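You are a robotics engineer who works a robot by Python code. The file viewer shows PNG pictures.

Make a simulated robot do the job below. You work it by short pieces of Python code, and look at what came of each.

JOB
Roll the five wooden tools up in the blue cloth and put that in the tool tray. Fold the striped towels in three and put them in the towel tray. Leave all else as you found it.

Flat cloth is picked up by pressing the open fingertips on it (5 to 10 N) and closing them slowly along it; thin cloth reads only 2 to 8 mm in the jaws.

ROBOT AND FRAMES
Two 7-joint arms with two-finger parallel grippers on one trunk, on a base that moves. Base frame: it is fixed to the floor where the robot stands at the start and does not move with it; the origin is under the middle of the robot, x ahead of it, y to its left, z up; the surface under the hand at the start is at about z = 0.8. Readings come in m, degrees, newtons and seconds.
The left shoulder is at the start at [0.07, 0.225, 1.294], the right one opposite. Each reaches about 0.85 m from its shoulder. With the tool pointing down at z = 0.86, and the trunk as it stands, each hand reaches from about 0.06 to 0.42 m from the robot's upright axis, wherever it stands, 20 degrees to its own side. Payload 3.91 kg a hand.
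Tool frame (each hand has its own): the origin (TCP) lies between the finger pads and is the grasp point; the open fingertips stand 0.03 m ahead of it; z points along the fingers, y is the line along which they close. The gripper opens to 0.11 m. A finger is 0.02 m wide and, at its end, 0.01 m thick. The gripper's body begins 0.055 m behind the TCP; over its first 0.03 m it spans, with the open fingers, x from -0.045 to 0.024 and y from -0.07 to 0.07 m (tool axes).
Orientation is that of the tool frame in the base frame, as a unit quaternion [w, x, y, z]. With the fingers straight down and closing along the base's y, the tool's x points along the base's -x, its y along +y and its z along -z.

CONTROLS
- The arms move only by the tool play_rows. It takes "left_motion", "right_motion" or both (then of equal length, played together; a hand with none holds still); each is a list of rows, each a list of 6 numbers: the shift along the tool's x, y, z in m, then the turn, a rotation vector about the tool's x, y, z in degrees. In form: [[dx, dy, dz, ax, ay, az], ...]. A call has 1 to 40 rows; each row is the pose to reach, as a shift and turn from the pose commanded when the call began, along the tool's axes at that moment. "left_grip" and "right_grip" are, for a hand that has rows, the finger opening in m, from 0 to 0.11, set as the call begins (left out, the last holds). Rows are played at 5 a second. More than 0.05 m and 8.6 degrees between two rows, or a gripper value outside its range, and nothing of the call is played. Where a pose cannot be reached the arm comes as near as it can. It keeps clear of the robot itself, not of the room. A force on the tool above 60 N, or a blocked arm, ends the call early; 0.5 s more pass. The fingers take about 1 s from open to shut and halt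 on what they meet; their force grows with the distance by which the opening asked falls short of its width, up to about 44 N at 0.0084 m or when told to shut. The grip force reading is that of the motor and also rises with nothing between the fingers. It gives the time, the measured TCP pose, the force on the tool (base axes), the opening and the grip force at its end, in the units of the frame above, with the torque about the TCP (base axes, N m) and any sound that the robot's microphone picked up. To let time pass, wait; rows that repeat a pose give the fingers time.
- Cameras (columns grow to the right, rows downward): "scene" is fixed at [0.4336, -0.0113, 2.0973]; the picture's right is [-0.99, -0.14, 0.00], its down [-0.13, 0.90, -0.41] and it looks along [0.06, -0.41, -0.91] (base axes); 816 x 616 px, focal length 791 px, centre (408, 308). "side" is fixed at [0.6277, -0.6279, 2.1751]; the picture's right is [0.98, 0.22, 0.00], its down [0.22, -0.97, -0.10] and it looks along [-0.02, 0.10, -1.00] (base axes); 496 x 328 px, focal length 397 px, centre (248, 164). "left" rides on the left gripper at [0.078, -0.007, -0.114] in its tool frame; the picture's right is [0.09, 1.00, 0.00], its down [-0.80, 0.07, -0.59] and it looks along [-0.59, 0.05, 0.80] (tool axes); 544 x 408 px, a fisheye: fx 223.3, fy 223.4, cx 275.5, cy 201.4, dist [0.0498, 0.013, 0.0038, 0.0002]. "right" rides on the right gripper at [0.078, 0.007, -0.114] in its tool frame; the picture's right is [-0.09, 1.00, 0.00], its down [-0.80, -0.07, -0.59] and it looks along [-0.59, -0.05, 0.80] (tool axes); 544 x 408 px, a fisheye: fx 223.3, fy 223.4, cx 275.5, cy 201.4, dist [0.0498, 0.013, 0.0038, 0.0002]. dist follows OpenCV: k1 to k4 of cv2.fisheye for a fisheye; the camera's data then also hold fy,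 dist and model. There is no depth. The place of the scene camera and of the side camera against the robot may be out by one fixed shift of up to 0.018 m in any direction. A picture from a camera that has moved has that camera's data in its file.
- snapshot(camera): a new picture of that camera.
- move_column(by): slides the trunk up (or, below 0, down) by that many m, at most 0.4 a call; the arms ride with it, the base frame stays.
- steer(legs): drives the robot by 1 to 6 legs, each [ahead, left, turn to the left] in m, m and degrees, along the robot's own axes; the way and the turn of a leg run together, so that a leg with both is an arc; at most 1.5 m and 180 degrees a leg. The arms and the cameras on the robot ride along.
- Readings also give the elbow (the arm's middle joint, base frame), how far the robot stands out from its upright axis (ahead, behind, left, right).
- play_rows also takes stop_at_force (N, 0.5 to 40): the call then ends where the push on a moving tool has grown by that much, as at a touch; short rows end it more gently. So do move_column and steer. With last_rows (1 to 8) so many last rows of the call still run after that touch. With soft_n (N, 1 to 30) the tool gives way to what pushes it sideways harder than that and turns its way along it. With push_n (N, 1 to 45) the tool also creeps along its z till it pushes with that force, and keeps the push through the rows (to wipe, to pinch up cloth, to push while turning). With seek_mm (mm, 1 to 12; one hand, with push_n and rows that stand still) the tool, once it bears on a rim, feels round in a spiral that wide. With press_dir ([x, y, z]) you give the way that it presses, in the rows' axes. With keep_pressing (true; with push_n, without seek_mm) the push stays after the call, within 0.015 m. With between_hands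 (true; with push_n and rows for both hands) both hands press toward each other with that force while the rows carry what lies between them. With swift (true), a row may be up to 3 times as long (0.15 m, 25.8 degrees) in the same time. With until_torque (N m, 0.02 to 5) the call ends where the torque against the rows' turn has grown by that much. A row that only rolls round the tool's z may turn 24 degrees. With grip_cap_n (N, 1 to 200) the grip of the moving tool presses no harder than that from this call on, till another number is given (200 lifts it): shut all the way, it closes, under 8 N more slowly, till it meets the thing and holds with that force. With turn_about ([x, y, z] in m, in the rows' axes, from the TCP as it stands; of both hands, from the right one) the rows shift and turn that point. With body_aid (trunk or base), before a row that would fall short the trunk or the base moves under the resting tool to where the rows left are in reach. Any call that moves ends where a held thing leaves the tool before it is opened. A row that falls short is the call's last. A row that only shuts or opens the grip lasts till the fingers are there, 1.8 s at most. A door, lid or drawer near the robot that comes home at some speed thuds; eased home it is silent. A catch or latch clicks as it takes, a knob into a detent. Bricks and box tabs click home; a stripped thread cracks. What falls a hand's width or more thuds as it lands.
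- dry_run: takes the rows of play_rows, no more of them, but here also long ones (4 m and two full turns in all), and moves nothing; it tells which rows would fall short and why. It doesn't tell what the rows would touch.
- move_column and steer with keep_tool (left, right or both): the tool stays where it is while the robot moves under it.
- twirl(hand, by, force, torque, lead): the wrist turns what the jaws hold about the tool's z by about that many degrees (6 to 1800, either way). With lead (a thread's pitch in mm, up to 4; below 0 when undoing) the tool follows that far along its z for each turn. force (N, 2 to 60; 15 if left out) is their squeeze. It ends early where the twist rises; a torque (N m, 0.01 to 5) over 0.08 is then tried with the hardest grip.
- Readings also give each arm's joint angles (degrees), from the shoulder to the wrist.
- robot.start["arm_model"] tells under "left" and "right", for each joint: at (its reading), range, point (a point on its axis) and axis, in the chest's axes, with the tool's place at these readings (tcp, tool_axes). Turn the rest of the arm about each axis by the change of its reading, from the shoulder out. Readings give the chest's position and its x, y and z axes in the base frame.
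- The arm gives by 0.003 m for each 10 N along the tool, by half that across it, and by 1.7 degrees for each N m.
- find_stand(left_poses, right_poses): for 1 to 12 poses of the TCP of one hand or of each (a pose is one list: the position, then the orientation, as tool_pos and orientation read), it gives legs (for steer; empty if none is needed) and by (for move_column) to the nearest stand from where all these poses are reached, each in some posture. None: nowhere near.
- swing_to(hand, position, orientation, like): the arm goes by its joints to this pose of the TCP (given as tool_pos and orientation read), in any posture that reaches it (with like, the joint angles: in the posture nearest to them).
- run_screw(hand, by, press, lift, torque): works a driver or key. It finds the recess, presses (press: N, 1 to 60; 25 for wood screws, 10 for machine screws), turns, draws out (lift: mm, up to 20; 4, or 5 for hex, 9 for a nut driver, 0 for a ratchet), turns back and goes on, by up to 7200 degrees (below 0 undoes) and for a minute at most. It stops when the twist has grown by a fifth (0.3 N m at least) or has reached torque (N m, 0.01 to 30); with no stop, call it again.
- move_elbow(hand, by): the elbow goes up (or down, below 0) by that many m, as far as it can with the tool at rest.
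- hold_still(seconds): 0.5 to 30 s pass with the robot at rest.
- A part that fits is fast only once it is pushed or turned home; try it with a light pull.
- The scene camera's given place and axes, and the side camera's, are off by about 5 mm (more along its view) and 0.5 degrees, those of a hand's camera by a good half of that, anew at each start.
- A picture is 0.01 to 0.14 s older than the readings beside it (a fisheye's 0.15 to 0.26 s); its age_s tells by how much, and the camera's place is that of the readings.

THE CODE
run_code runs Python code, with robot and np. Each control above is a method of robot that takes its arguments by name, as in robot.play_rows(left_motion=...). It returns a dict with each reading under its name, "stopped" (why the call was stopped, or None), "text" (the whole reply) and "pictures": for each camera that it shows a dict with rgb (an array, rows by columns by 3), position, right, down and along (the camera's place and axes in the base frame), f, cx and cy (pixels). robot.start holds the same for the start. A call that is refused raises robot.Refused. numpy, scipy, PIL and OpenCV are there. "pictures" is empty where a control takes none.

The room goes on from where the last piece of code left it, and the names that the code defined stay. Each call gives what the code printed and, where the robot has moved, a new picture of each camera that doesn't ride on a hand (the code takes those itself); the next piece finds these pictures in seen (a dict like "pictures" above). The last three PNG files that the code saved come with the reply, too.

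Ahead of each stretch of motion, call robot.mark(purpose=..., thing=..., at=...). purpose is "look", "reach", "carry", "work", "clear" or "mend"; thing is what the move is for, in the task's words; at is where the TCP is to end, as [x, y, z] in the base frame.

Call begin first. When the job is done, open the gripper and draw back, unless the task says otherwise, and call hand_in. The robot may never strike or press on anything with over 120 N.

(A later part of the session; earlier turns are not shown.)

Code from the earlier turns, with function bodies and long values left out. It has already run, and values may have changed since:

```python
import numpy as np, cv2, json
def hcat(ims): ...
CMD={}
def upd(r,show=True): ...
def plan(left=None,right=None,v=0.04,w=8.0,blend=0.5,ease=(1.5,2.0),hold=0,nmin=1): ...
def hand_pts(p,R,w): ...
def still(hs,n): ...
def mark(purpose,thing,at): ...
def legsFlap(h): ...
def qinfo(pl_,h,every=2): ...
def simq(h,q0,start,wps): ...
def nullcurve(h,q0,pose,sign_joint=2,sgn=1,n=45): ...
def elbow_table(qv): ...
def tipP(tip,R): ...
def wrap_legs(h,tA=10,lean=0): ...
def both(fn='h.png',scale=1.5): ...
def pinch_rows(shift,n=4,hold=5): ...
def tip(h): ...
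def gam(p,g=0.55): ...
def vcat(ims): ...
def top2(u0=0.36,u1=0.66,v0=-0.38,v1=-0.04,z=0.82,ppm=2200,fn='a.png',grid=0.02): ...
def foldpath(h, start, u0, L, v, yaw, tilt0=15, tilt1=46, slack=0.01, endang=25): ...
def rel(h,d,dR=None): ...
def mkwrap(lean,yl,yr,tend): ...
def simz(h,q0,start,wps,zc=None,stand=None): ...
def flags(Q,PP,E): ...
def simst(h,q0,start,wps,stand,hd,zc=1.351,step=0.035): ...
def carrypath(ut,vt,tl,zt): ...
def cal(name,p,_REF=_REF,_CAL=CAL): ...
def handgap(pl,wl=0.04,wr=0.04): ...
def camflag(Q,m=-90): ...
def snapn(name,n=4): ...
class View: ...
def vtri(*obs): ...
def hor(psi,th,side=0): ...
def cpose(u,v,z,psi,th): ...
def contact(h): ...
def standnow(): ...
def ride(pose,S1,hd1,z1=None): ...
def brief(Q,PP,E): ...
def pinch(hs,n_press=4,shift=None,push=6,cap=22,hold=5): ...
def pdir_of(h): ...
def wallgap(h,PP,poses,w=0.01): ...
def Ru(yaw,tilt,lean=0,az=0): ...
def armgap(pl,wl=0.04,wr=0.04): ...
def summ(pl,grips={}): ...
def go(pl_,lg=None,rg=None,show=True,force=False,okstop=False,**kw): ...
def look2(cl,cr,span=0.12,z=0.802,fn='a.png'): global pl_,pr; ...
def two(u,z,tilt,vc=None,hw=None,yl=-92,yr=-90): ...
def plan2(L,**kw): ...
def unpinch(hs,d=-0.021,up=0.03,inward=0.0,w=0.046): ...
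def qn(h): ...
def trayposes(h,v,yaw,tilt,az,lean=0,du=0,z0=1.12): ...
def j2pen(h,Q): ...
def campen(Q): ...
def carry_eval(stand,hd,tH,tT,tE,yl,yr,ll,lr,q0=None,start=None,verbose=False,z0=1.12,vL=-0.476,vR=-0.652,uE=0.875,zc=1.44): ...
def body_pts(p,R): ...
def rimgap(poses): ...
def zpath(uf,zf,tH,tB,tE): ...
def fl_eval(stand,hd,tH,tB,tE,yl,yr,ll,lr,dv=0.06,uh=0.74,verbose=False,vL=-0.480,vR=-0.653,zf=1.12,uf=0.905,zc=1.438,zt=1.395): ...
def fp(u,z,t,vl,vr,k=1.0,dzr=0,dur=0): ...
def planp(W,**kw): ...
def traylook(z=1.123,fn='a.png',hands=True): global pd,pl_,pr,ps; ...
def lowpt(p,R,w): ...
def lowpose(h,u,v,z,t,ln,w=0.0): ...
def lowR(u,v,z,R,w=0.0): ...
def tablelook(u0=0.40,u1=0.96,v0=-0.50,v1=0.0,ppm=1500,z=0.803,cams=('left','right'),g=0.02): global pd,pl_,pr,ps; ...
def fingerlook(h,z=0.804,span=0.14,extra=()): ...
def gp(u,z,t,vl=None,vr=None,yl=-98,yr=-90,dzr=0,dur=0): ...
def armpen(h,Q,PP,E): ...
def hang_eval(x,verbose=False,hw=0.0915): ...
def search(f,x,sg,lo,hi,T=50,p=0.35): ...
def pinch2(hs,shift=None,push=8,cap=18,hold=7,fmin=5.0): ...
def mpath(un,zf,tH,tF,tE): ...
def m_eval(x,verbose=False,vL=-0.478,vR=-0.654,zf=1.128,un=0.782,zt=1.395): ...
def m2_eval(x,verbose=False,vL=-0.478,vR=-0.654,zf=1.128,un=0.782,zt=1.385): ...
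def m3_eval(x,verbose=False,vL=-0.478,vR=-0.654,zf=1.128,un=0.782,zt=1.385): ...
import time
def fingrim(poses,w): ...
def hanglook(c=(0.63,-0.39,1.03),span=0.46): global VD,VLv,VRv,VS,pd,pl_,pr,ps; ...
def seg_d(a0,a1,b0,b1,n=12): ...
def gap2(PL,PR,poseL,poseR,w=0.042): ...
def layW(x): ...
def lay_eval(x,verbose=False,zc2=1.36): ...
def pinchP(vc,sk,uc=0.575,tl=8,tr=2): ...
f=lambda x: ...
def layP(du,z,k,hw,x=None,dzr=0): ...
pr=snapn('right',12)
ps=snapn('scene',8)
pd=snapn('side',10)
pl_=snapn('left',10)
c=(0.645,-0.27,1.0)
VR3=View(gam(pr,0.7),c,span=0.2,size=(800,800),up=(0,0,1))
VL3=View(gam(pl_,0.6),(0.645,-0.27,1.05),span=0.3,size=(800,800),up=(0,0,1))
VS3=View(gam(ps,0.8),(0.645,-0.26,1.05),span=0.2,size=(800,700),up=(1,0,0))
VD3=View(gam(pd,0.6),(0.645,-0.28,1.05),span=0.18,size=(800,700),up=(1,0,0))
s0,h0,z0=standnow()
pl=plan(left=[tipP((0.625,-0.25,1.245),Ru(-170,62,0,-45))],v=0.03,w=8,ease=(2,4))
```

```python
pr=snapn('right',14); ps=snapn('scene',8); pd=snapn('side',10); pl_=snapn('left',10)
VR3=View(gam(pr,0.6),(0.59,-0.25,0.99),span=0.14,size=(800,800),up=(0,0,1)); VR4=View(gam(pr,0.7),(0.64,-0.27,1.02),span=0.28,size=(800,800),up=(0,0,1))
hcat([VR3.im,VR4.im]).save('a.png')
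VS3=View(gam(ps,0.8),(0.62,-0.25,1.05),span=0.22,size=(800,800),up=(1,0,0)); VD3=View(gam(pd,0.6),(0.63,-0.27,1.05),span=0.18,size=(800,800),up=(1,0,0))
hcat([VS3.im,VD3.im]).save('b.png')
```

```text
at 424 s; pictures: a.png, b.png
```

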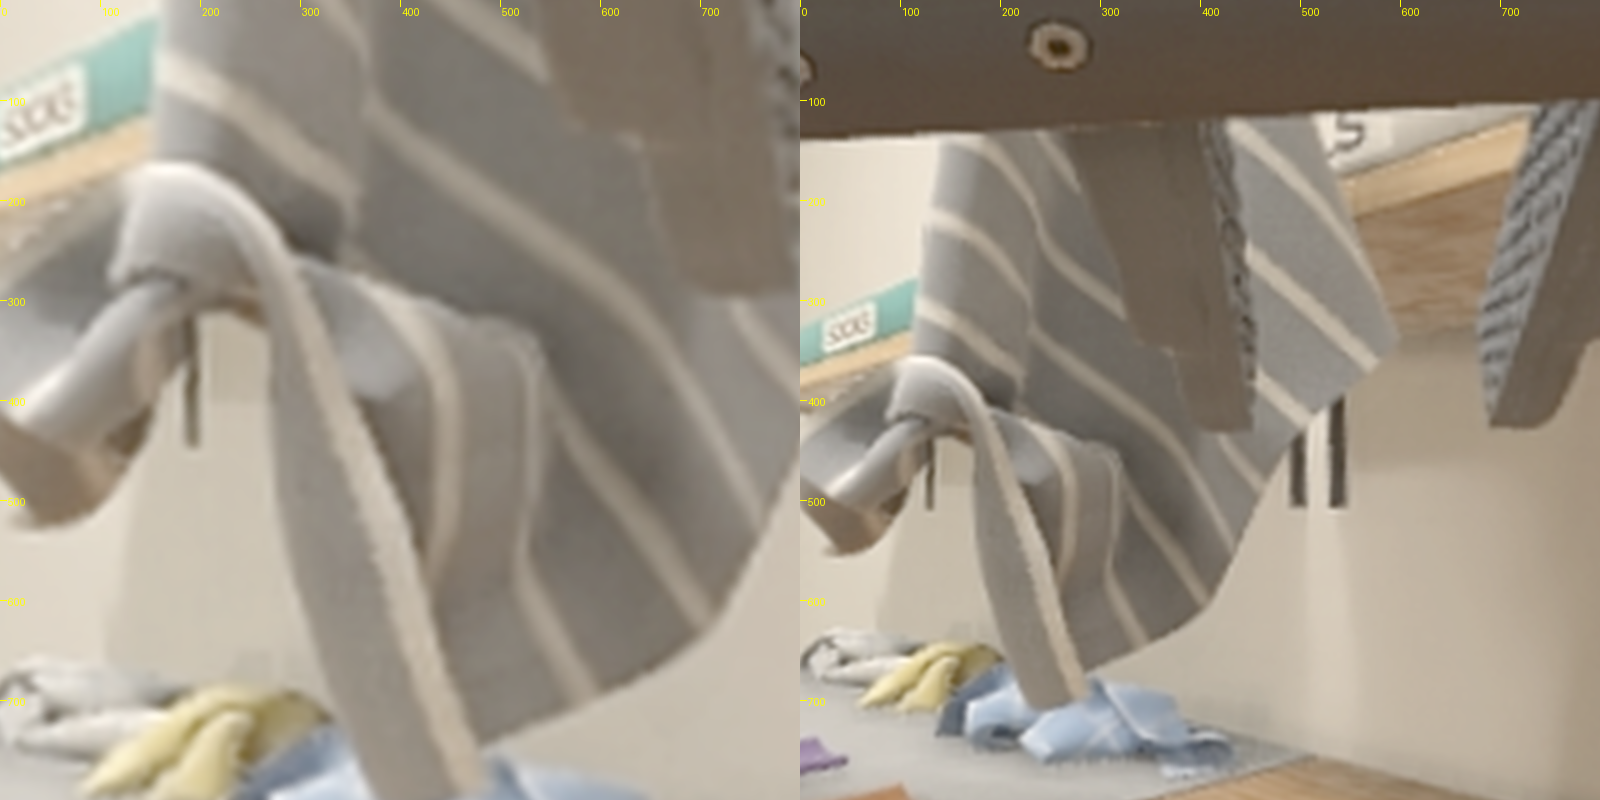

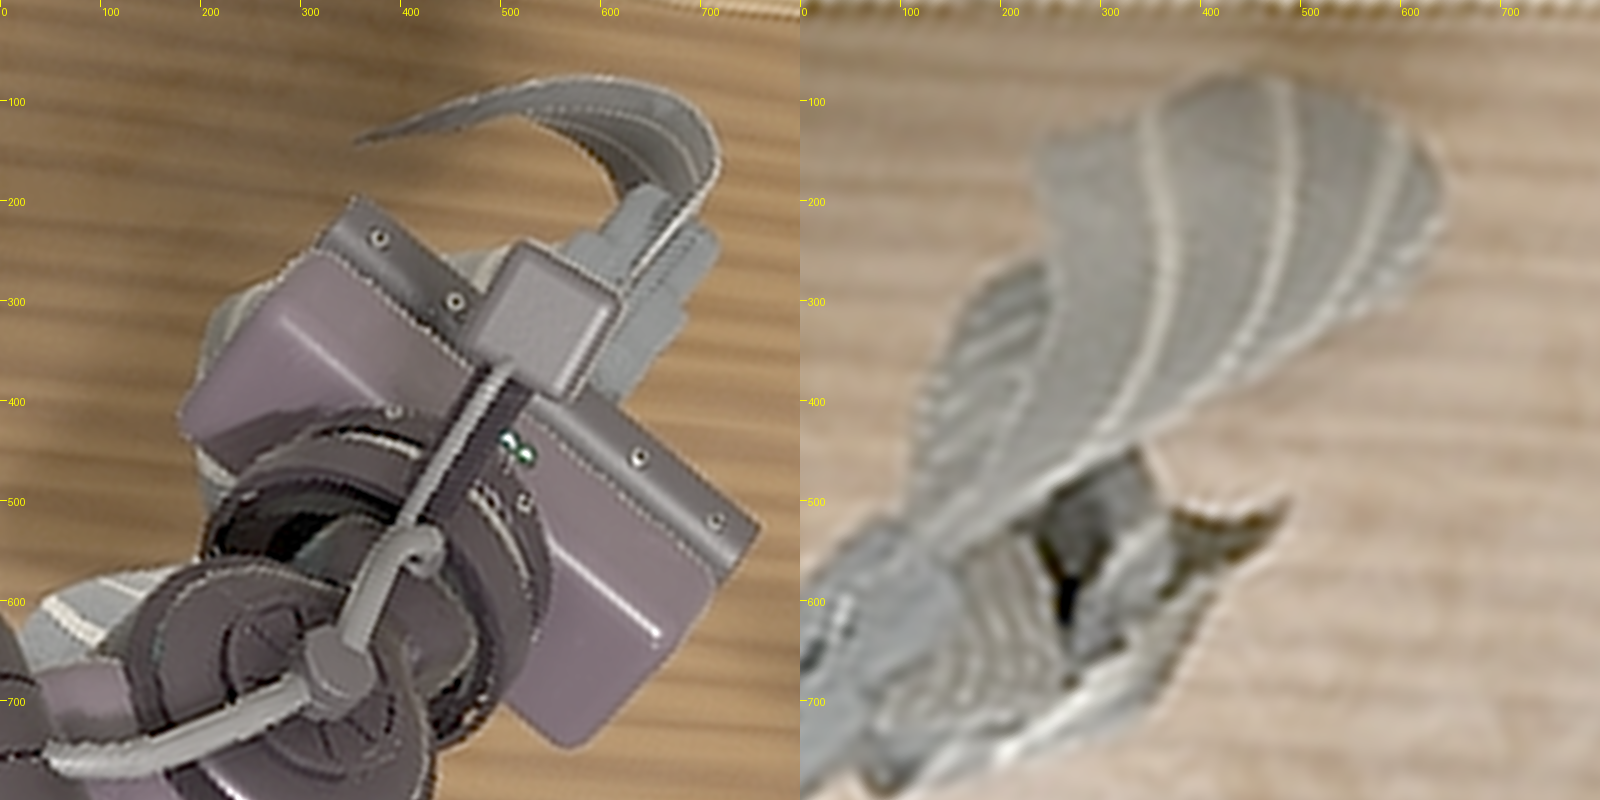

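```python
print('arch',vtri((VR3,175,168),(VD3,235,735)),vtri((VR3,175,168),(VD3,280,715)))
print('s1 mid',vtri((VR3,290,280),(VD3,340,690)),vtri((VR3,380,520),(VD3,400,600)))
print('s1 end',vtri((VR4,275,697),(VD3,430,555)),'B',vtri((VR4,230,705),(VD3,490,500)),vtri((VR4,280,700),(VD3,490,500)))
print('C',vtri((VS3,355,143),(VD3,235,150)),'A',vtri((VR3,10,430),(VS3,25,625)), vtri((VR3,10,430),(VD3,70,780)))
# rays of the right camera drawn into the side view
from PIL import ImageDraw
mk=[]
for (x,y) in((175,168),(290,280),(380,520),(465,790),(350,790)):
    c_,d_=VR3.ray(x,y); mk+= [c_+d_*t for t in np.arange(0.24,0.42,0.02)]
    print((x,y),[(c_+d_*t).round(3) for t in (0.26,0.30,0.34)])
VD4=View(gam(pd,0.6),(0.61,-0.27,0.98),span=0.16,size=(800,800),up=(1,0,0),marks=mk)
hcat([VD4.im,View(gam(pd,0.6),(0.61,-0.27,0.98),span=0.16,size=(800,800),up=(1,0,0)).im]).save('a.png')
```

```text
arch (array([ 0.5523, -0.2298,  1.0313]), np.float64(0.0035)) (array([ 0.5529, -0.2384,  1.0292]), np.float64(0.0006))
s1 mid (array([ 0.5613, -0.2521,  1.0107]), np.float64(0.0053)) (array([ 0.5754, -0.2599,  0.9705]), np.float64(0.0042))
s1 end (array([ 0.5838, -0.2638,  0.9268]), np.float64(0.0089)) B (array([ 0.5836, -0.2689,  0.9223]), np.float64(0.0075)) (array([ 0.5901, -0.2732,  0.9247]), np.float64(0.0003))
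C (array([ 0.6877, -0.2339,  1.0611]), np.float64(0.0012)) A (array([ 0.5565, -0.1586,  0.9865]), np.float64(0.0055)) (array([ 0.5354, -0.182 ,  0.9869]), np.float64(0.0073))
(175, 168) [array([ 0.531, -0.285,  1.021]), array([ 0.548, -0.249,  1.027]), array([ 0.564, -0.213,  1.034])]
(290, 280) [array([ 0.547, -0.29 ,  1.006]), array([ 0.566, -0.255,  1.009]), array([ 0.584, -0.22 ,  1.013])]
(380, 520) [array([ 0.559, -0.296,  0.971]), array([ 0.579, -0.261,  0.97 ]), array([ 0.599, -0.227,  0.968])]
(465, 790) [array([ 0.567, -0.306,  0.933]), array([ 0.588, -0.273,  0.926]), array([ 0.61 , -0.24 ,  0.919])]
(350, 790) [array([ 0.553, -0.297,  0.933]), array([ 0.572, -0.263,  0.926]), array([ 0.592, -0.229,  0.919])]
at 424 s; pictures: a.png
```

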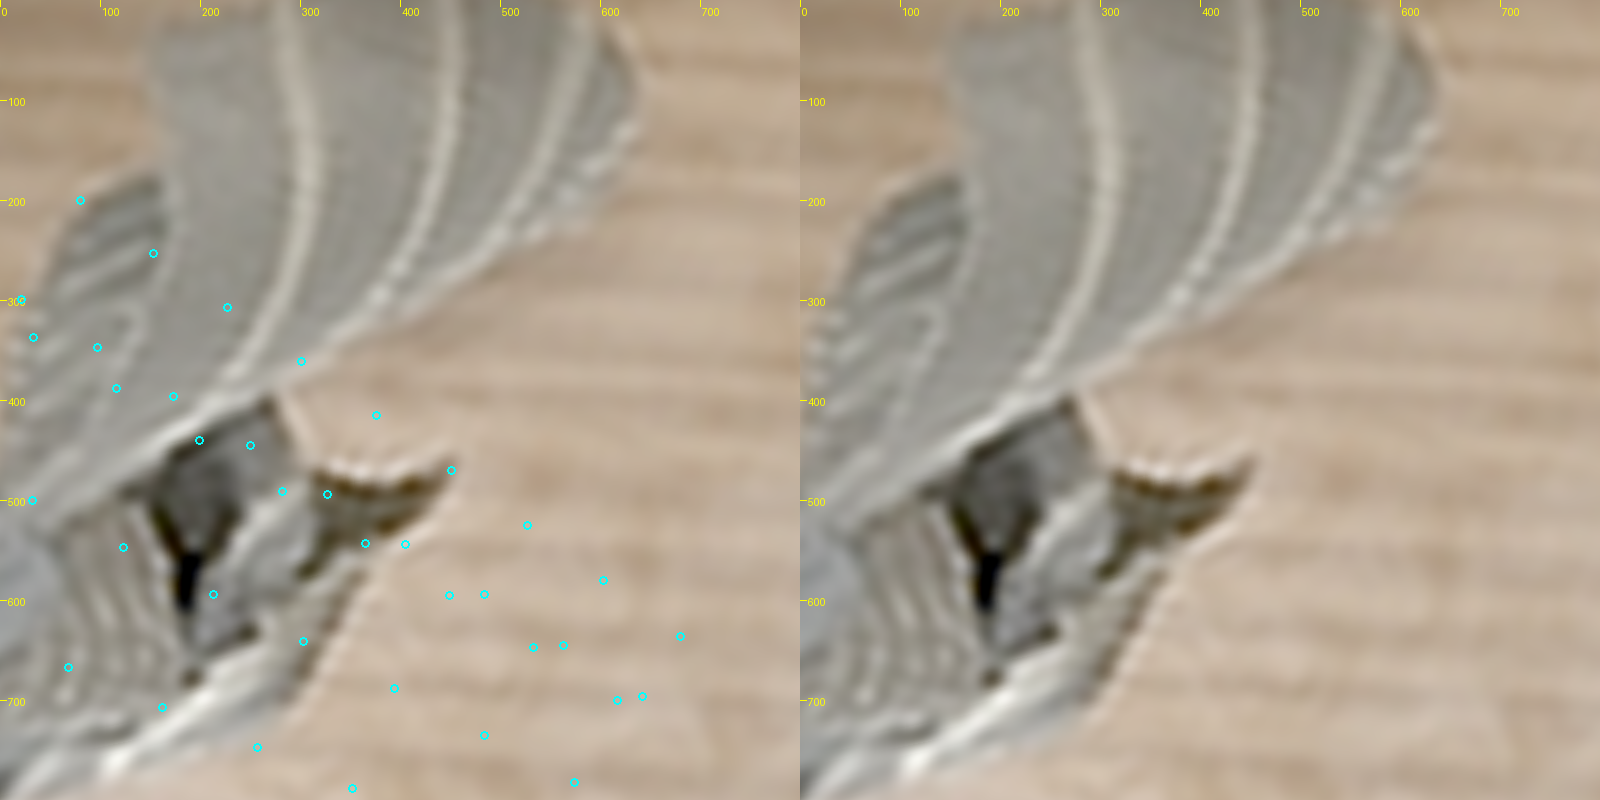

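```python
Rh_=Ru(0,78,0,44); d=Rh_[:,2]; H=np.array([0.577,-0.239,0.987])
pl=plan(right=[tipP(H-d*0.12+[0.01,-0.005,0],Ru(0,76,0,44)),tipP(H-d*0.055,Rh_)],v=0.035)
summ(dict(pl,left=[CMD['left']]*len(pl['right'])),{'left':0.002,'right':0.04})
mark('mend','grey striped towel: reach the hooked hem',tipP(H,Rh_)[0])
r=go(pl,rg=0.04)
pr=snapn('right',8); pd=snapn('side',8); ps=snapn('scene',4)
VR3=View(gam(pr,0.6),H,span=0.18,size=(800,800),up=(0,0,1),marks=[H]); VD3=View(gam(pd,0.6),(0.57,-0.26,0.99),span=0.16,size=(800,800),up=(1,0,0),marks=[H])
hcat([VR3.im,VD3.im]).save('a.png')
```

```text
check right 6 rows {'shelf': 0.175, 'wall': 0.089, 'back': 0.395, 'body_z': 0.13, 'tip_z': 0.189, 'err': 0.0} q_end [-30.  -9.   3. 101. -48.  -4. -19.]
 check left 6 rows {'shelf': 0.122, 'wall': 0.474, 'back': 0.323, 'body_z': 0.435, 'tip_z': 0.435, 'err': 0.0} q_end [ 48.  59. -56. 132. -34. -28. -86.]
     right minJ2 -9 (J1 -30) minJ6 -4 |J5| 56 |J3| 16 J4 101-109 J7 -19..-4 elbv -0.517 
     left minJ2 59 (J1 48) minJ6 -28 |J5| 34 |J3| 56 J4 132-132 J7 -86..-86 elbv 0.201 
     gap (np.float64(0.214), 5)
l p [ 0.6053 -0.2304  1.2603] z [ 0.63 -0.62 -0.47] y [-0.64 -0.76  0.15] F [ 0.1  2.4 -0.6] w 0.0019 gf 22.7 q [ 48  60 -56 133 -34 -28 -85] elb [0.33 0.2  1.33]
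r p [ 0.5156 -0.2959  1.0055] z [ 0.7   0.68 -0.21] y [-0.7   0.72 -0.  ] F [3.1 2.6 1. ] w 0.0398 gf 0.1 q [-31  -7   1 102 -45  -2 -18] elb [ 0.06 -0.47  1.17]
t 425.7 chest [ 0.134 -0.276  1.434]
   right joints allow a turn about the tool's z of : [10.0, -200.0]
   stops so far : 1
at 426 s; pictures: scene, side, a.png
```

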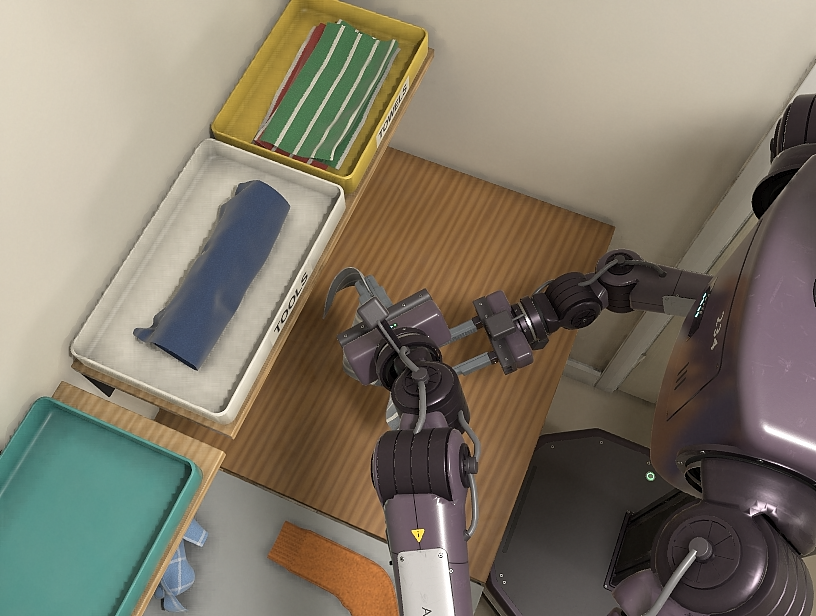

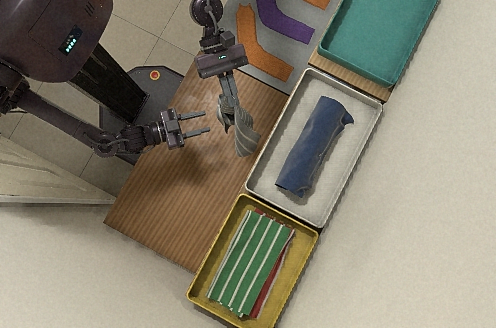

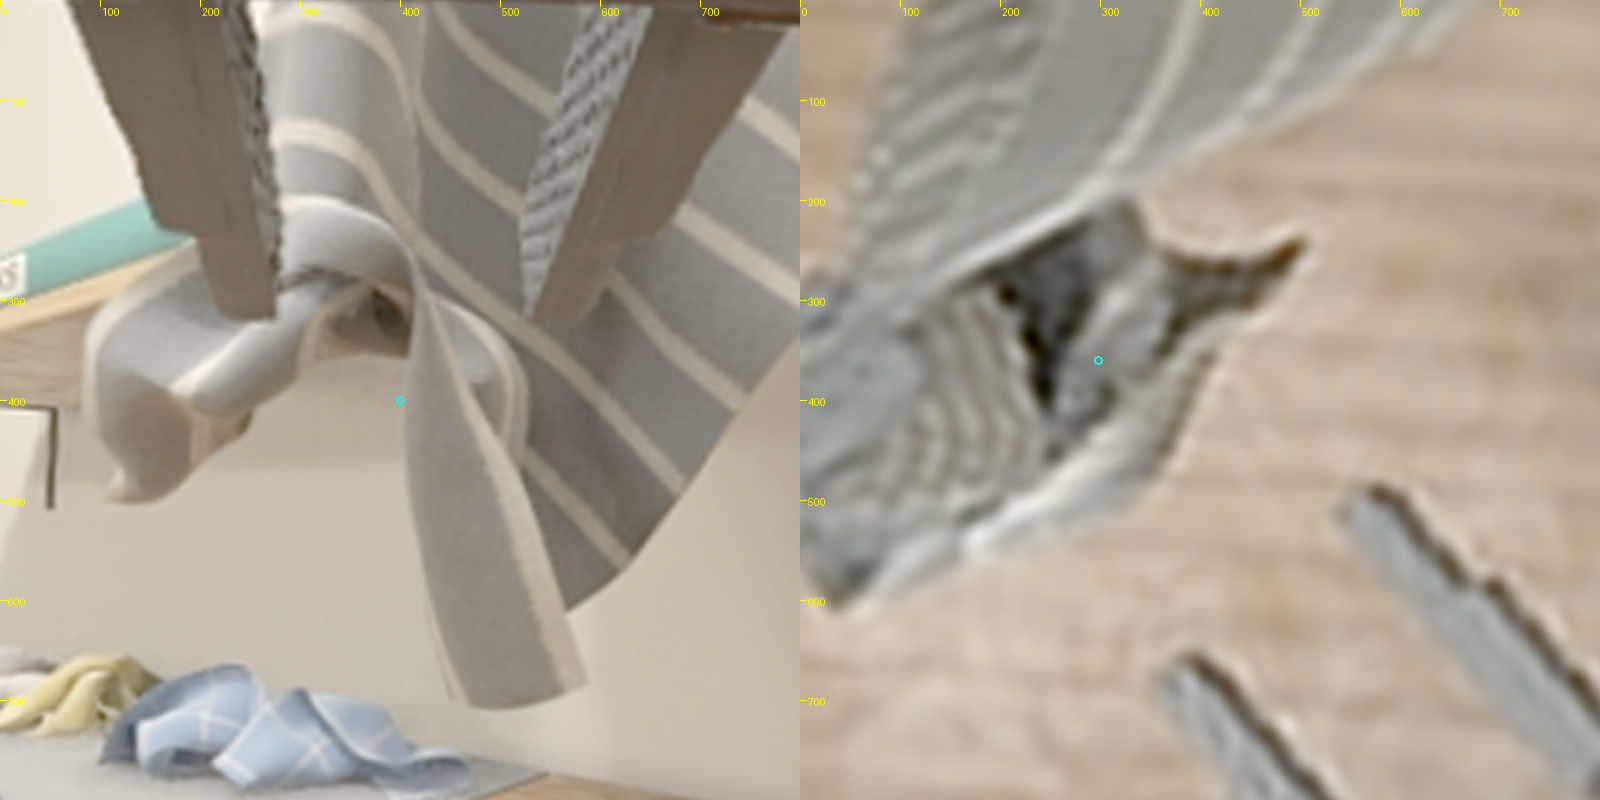

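```python
H2=H+np.array([0.0055,-0.006,-0.002])-d*0.004
pl=plan(right=[tipP(H2,Rh_)],v=0.025)
r=go(pl,show=False)
r=go(still(['right'],1),rg=0,grip_cap_n=22)
pr=snapn('right',4); A=View(gam(pr,0.6),H2,span=0.16,size=(800,700),up=(0,0,1)).im; A.save('a.png')
print(tip('right'),np.linalg.norm(tip('left')-tip('right')))
```

```text
l p [ 0.6058 -0.23    1.2599] z [ 0.63 -0.62 -0.47] y [-0.63 -0.76  0.15] F [ 0.2  1.8 -1.1] w 0.0019 gf 22.0 q [ 48  60 -56 133 -34 -28 -85] elb [0.33 0.2  1.33]
r p [ 0.558  -0.2677  0.9929] z [ 0.7   0.68 -0.21] y [-0.69  0.72 -0.  ] F [3.5 1.9 0.2] w 0.0021 gf 43.7 q [-23  -8  -2  94 -41  -4 -19] elb [ 0.1  -0.46  1.15]
t 430.8 chest [ 0.134 -0.275  1.434]
   left_mean force : [0.81, 1.77, -1.01]
   right_mean force : [2.78, 0.65, 0.17]
   right joints allow a turn about the tool's z of : [0.0, -230.0]
   stops so far : 1
[ 0.5797 -0.2477  0.9858] 0.2631099494817708
at 431 s; pictures: scene, side, a.png
```

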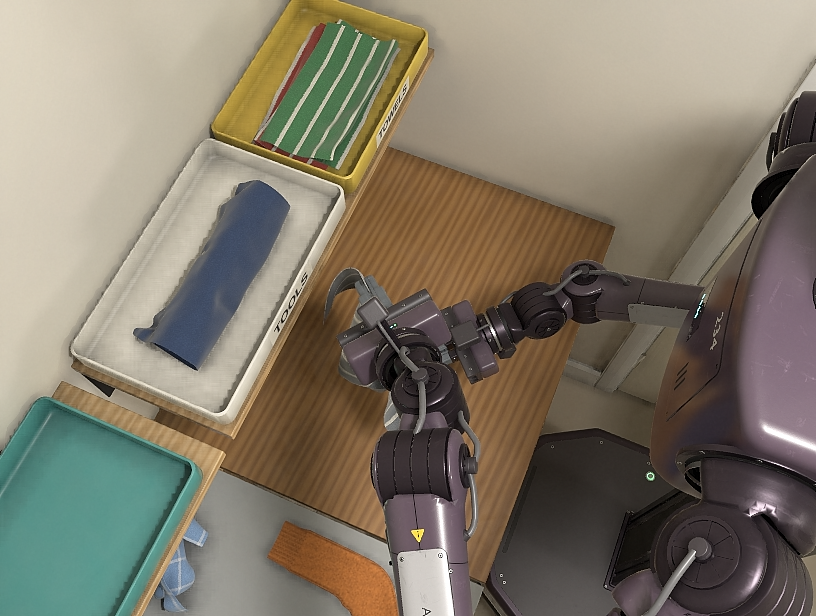

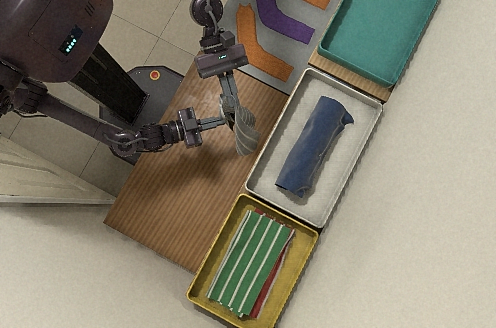

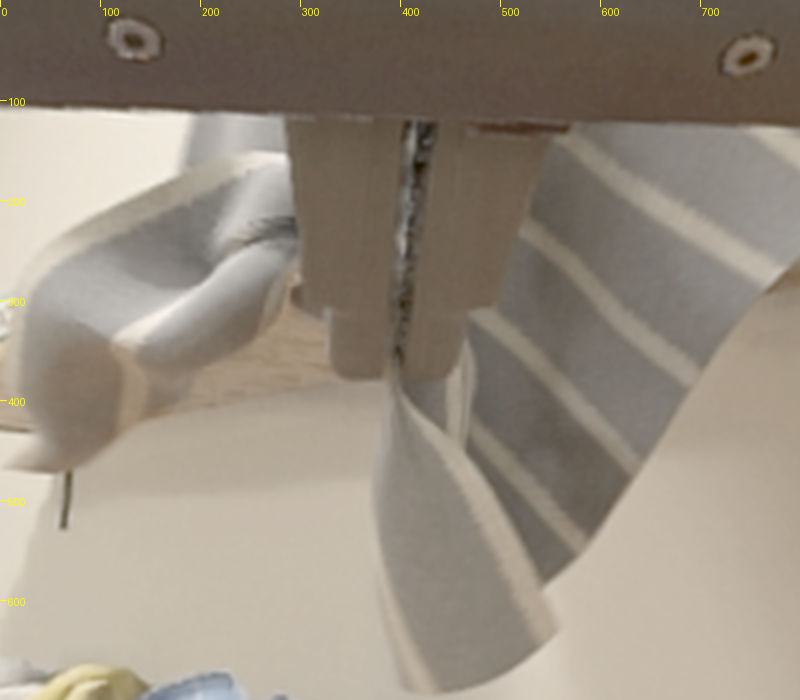

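```python
pl=plan(right=[tipP((0.572,-0.325,0.925),Ru(0,72,0,40))],v=0.02)
summ(dict(pl,left=[CMD['left']]*len(pl['right'])),{'left':0.002,'right':0.002})
mark('mend','grey striped towel: tug the hooked hem free',pl['right'][-1][0])
r=go(pl,stop_at_force=6,okstop=True)
print(tip('right'),np.linalg.norm(tip('left')-tip('right')))
time.sleep(1.5)
pr=snapn('right',8); pd=snapn('side',8); ps=snapn('scene',4)
VR3=View(gam(pr,0.6),(0.58,-0.26,0.96),span=0.3,size=(800,800),up=(0,0,1)); VD3=View(gam(pd,0.6),(0.60,-0.27,0.99),span=0.24,size=(800,800),up=(1,0,0))
hcat([VR3.im,VD3.im]).save('a.png')
```

```text
check right 7 rows {'shelf': 0.153, 'wall': 0.177, 'back': 0.372, 'body_z': 0.072, 'tip_z': 0.115, 'err': 0.0} q_end [-22.  -3.   5.  88. -42.  -1. -18.]
 check left 7 rows {'shelf': 0.122, 'wall': 0.474, 'back': 0.323, 'body_z': 0.435, 'tip_z': 0.435, 'err': 0.0} q_end [ 48.  59. -56. 132. -34. -28. -86.]
     right minJ2 -8 (J1 -22) minJ6 -3 |J5| 42 |J3| 5 J4 88-93 J7 -19..-18 elbv -0.484 
     left minJ2 59 (J1 48) minJ6 -28 |J5| 34 |J3| 56 J4 132-132 J7 -86..-86 elbv 0.201 
     gap (np.float64(0.216), 0)
l p [ 0.6057 -0.2304  1.2599] z [ 0.63 -0.62 -0.47] y [-0.63 -0.76  0.15] F [-1.2  2.1 -2. ] w 0.0019 gf 22.6 q [ 48  60 -56 133 -34 -28 -86] elb [0.33 0.2  1.33]
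r p [ 0.5491 -0.3438  0.9353] z [ 0.73  0.61 -0.31] y [-0.64  0.76  0.  ] F [2.6 1.2 1.7] w 0.0022 gf 22.3 q [-23  -4   5  89 -42  -1 -18] elb [ 0.1  -0.48  1.15]
t 435.1 chest [ 0.134 -0.276  1.435]
   right joints allow a turn about the tool's z of : [30.0, -240.0]
   stops so far : 1
[ 0.572 -0.325  0.925] 0.3329174071748127
at 437 s; pictures: scene, side, a.png
```

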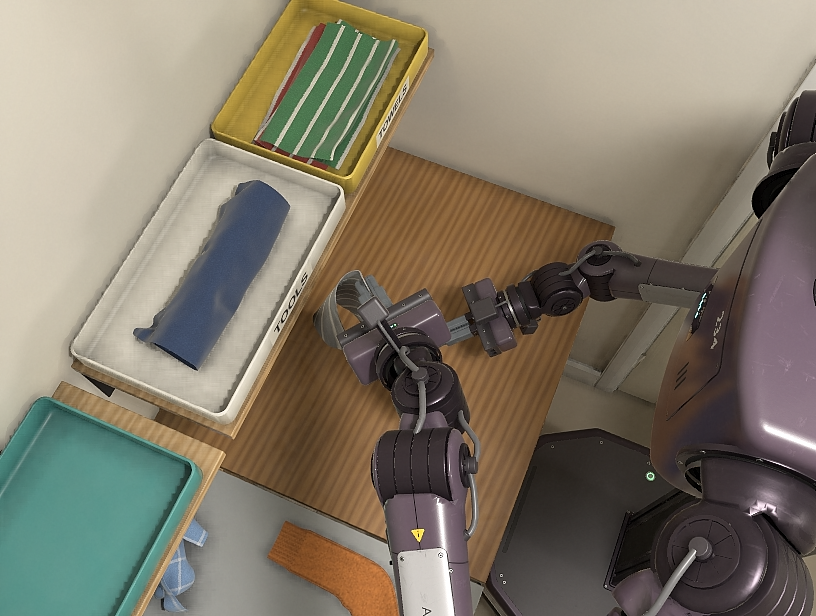

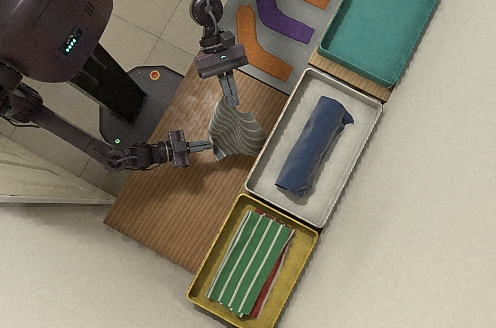

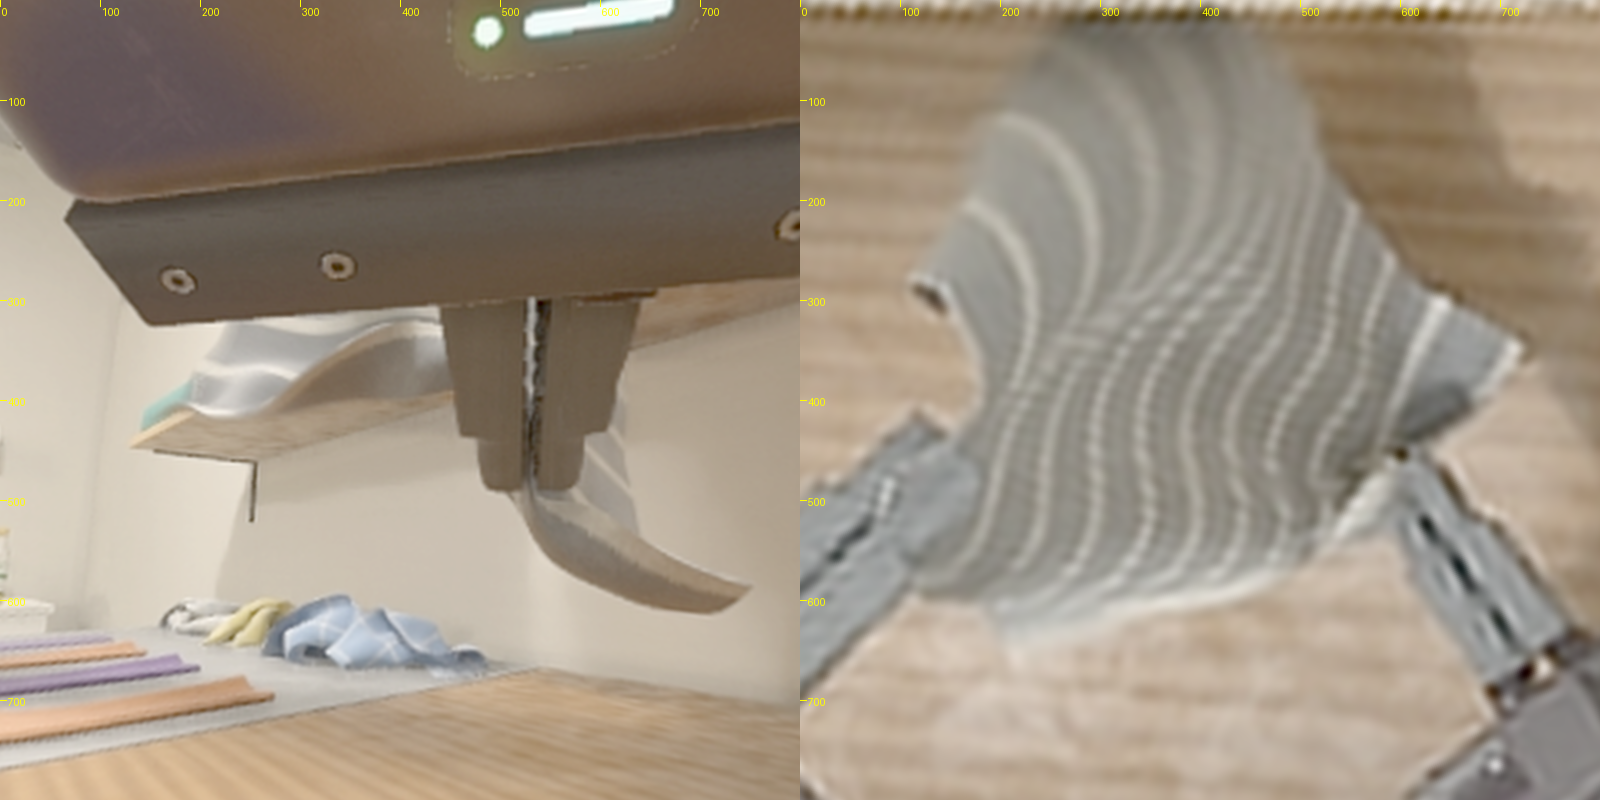

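```python
pl=plan(right=[tipP((0.575,-0.312,0.922),Ru(0,72,0,40)),tipP((0.525,-0.345,0.935),Ru(0,72,0,40))],v=0.012,ease=(2,2))
summ(dict(pl,left=[CMD['left']]*len(pl['right'])),{'left':0.002,'right':0.036})
mark('clear','grey striped towel: let the hem go',pl['right'][-1][0])
r=go(pl,rg=0.036)
time.sleep(2.0)
def look2(c,span=0.3):
    global pr,pd,ps,pl_,VR3,VD3,VS3,VL3
    pr=snapn('right',8); pd=snapn('side',8); ps=snapn('scene',6); pl_=snapn('left',4)
    VR3=View(gam(pr,0.6),c,span=span,size=(800,800),up=(0,0,1)); VD3=View(gam(pd,0.6),c,span=span*0.8,size=(800,800),up=(1,0,0))
    VS3=View(gam(ps,0.7),c,span=span*0.8,size=(800,800),up=(1,0,0)); VL3=View(gam(pl_,0.7),c,span=span,size=(800,800),up=(1,0,0))
    hcat([VR3.im,VD3.im]).save('a.png'); hcat([VS3.im,VL3.im]).save('b.png')
look2((0.61,-0.25,0.94))
```

```text
check right 8 rows {'shelf': 0.181, 'wall': 0.157, 'back': 0.367, 'body_z': 0.071, 'tip_z': 0.114, 'err': 0.0} q_end [-31.  -2.   7.  95. -45.   1. -17.]
 check left 8 rows {'shelf': 0.122, 'wall': 0.474, 'back': 0.323, 'body_z': 0.435, 'tip_z': 0.435, 'err': 0.0} q_end [ 48.  59. -56. 132. -34. -28. -86.]
     right minJ2 -4 (J1 -23) minJ6 -1 |J5| 45 |J3| 7 J4 87-95 J7 -19..-17 elbv -0.489 
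     left minJ2 59 (J1 48) minJ6 -28 |J5| 34 |J3| 56 J4 132-132 J7 -86..-86 elbv 0.201 
     gap (np.float64(0.277), 1)
l p [ 0.6056 -0.2304  1.26  ] z [ 0.63 -0.62 -0.47] y [-0.63 -0.76  0.15] F [-0.7  2.7 -1.9] w 0.0019 gf 22.6 q [ 48  60 -56 133 -34 -28 -86] elb [0.33 0.2  1.33]
r p [ 0.5025 -0.3636  0.9453] z [ 0.73  0.61 -0.31] y [-0.64  0.76  0.  ] F [2.2 2.6 0.2] w 0.0363 gf 0.1 q [-31  -2   7  96 -45   1 -17] elb [ 0.06 -0.49  1.17]
t 439.2 chest [ 0.134 -0.276  1.435]
   right joints allow a turn about the tool's z of : [30.0, -200.0]
   stops so far : 1
at 442 s; pictures: scene, side, a.png, b.png
```

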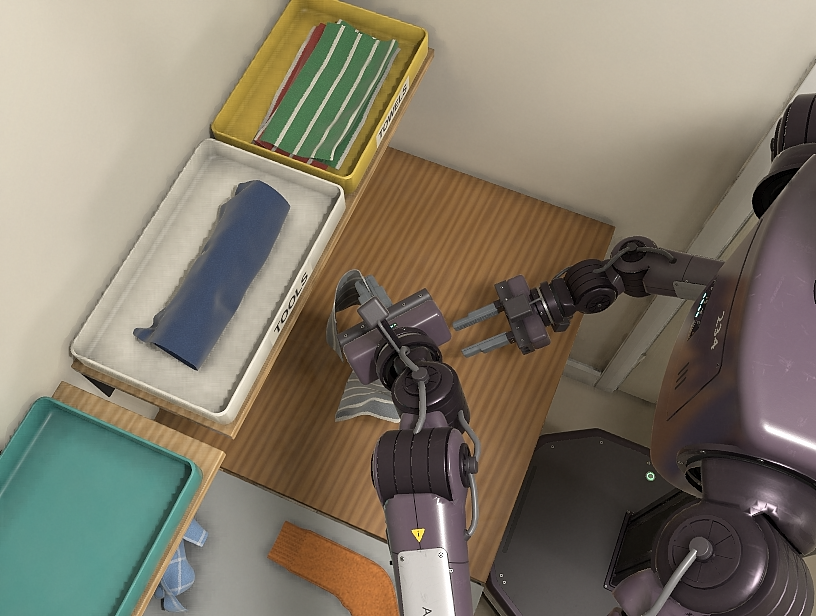

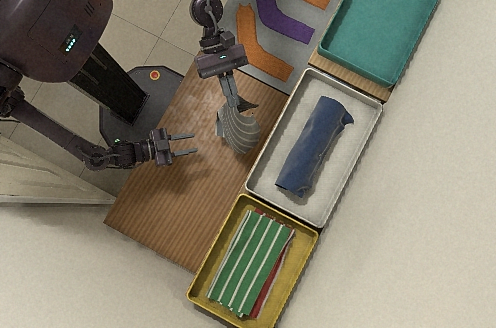

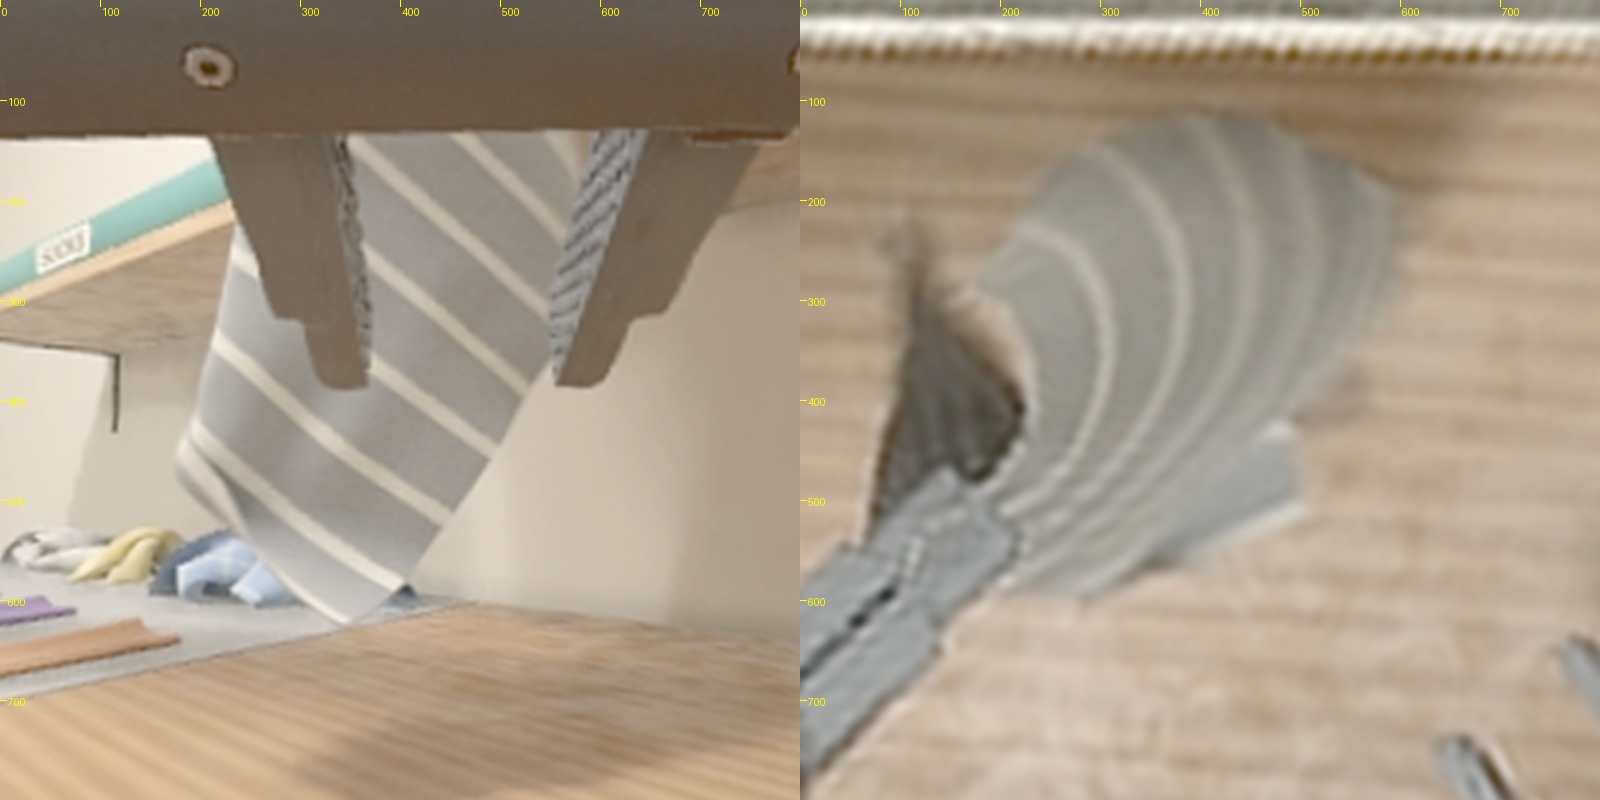

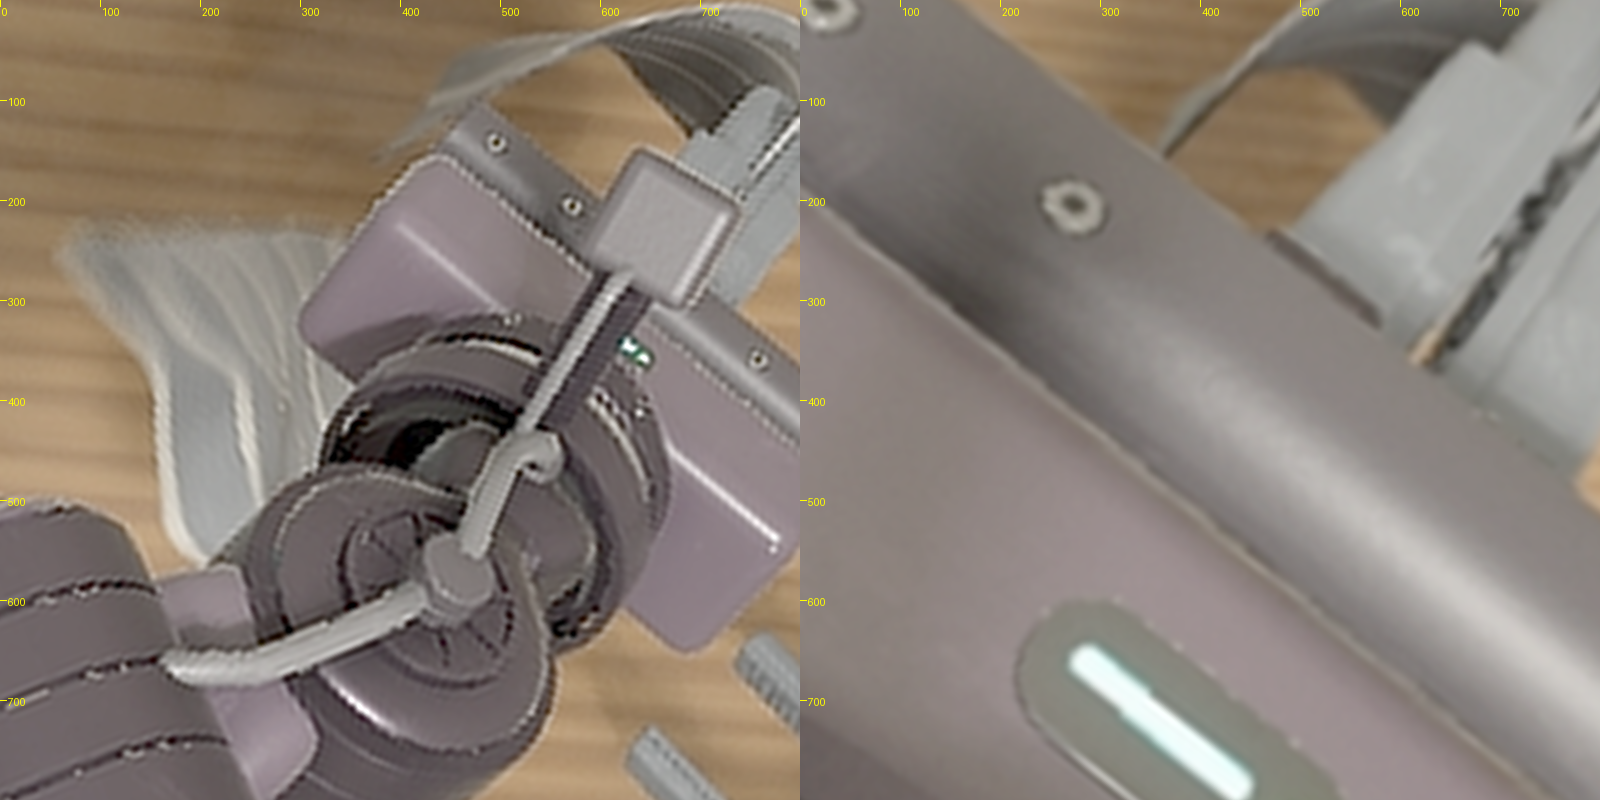

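```python
r=robot.hold_still(seconds=2.0); upd(r,False)
look2((0.61,-0.24,0.94))
```

```text
at 447 s; pictures: scene, side, a.png, b.png
```

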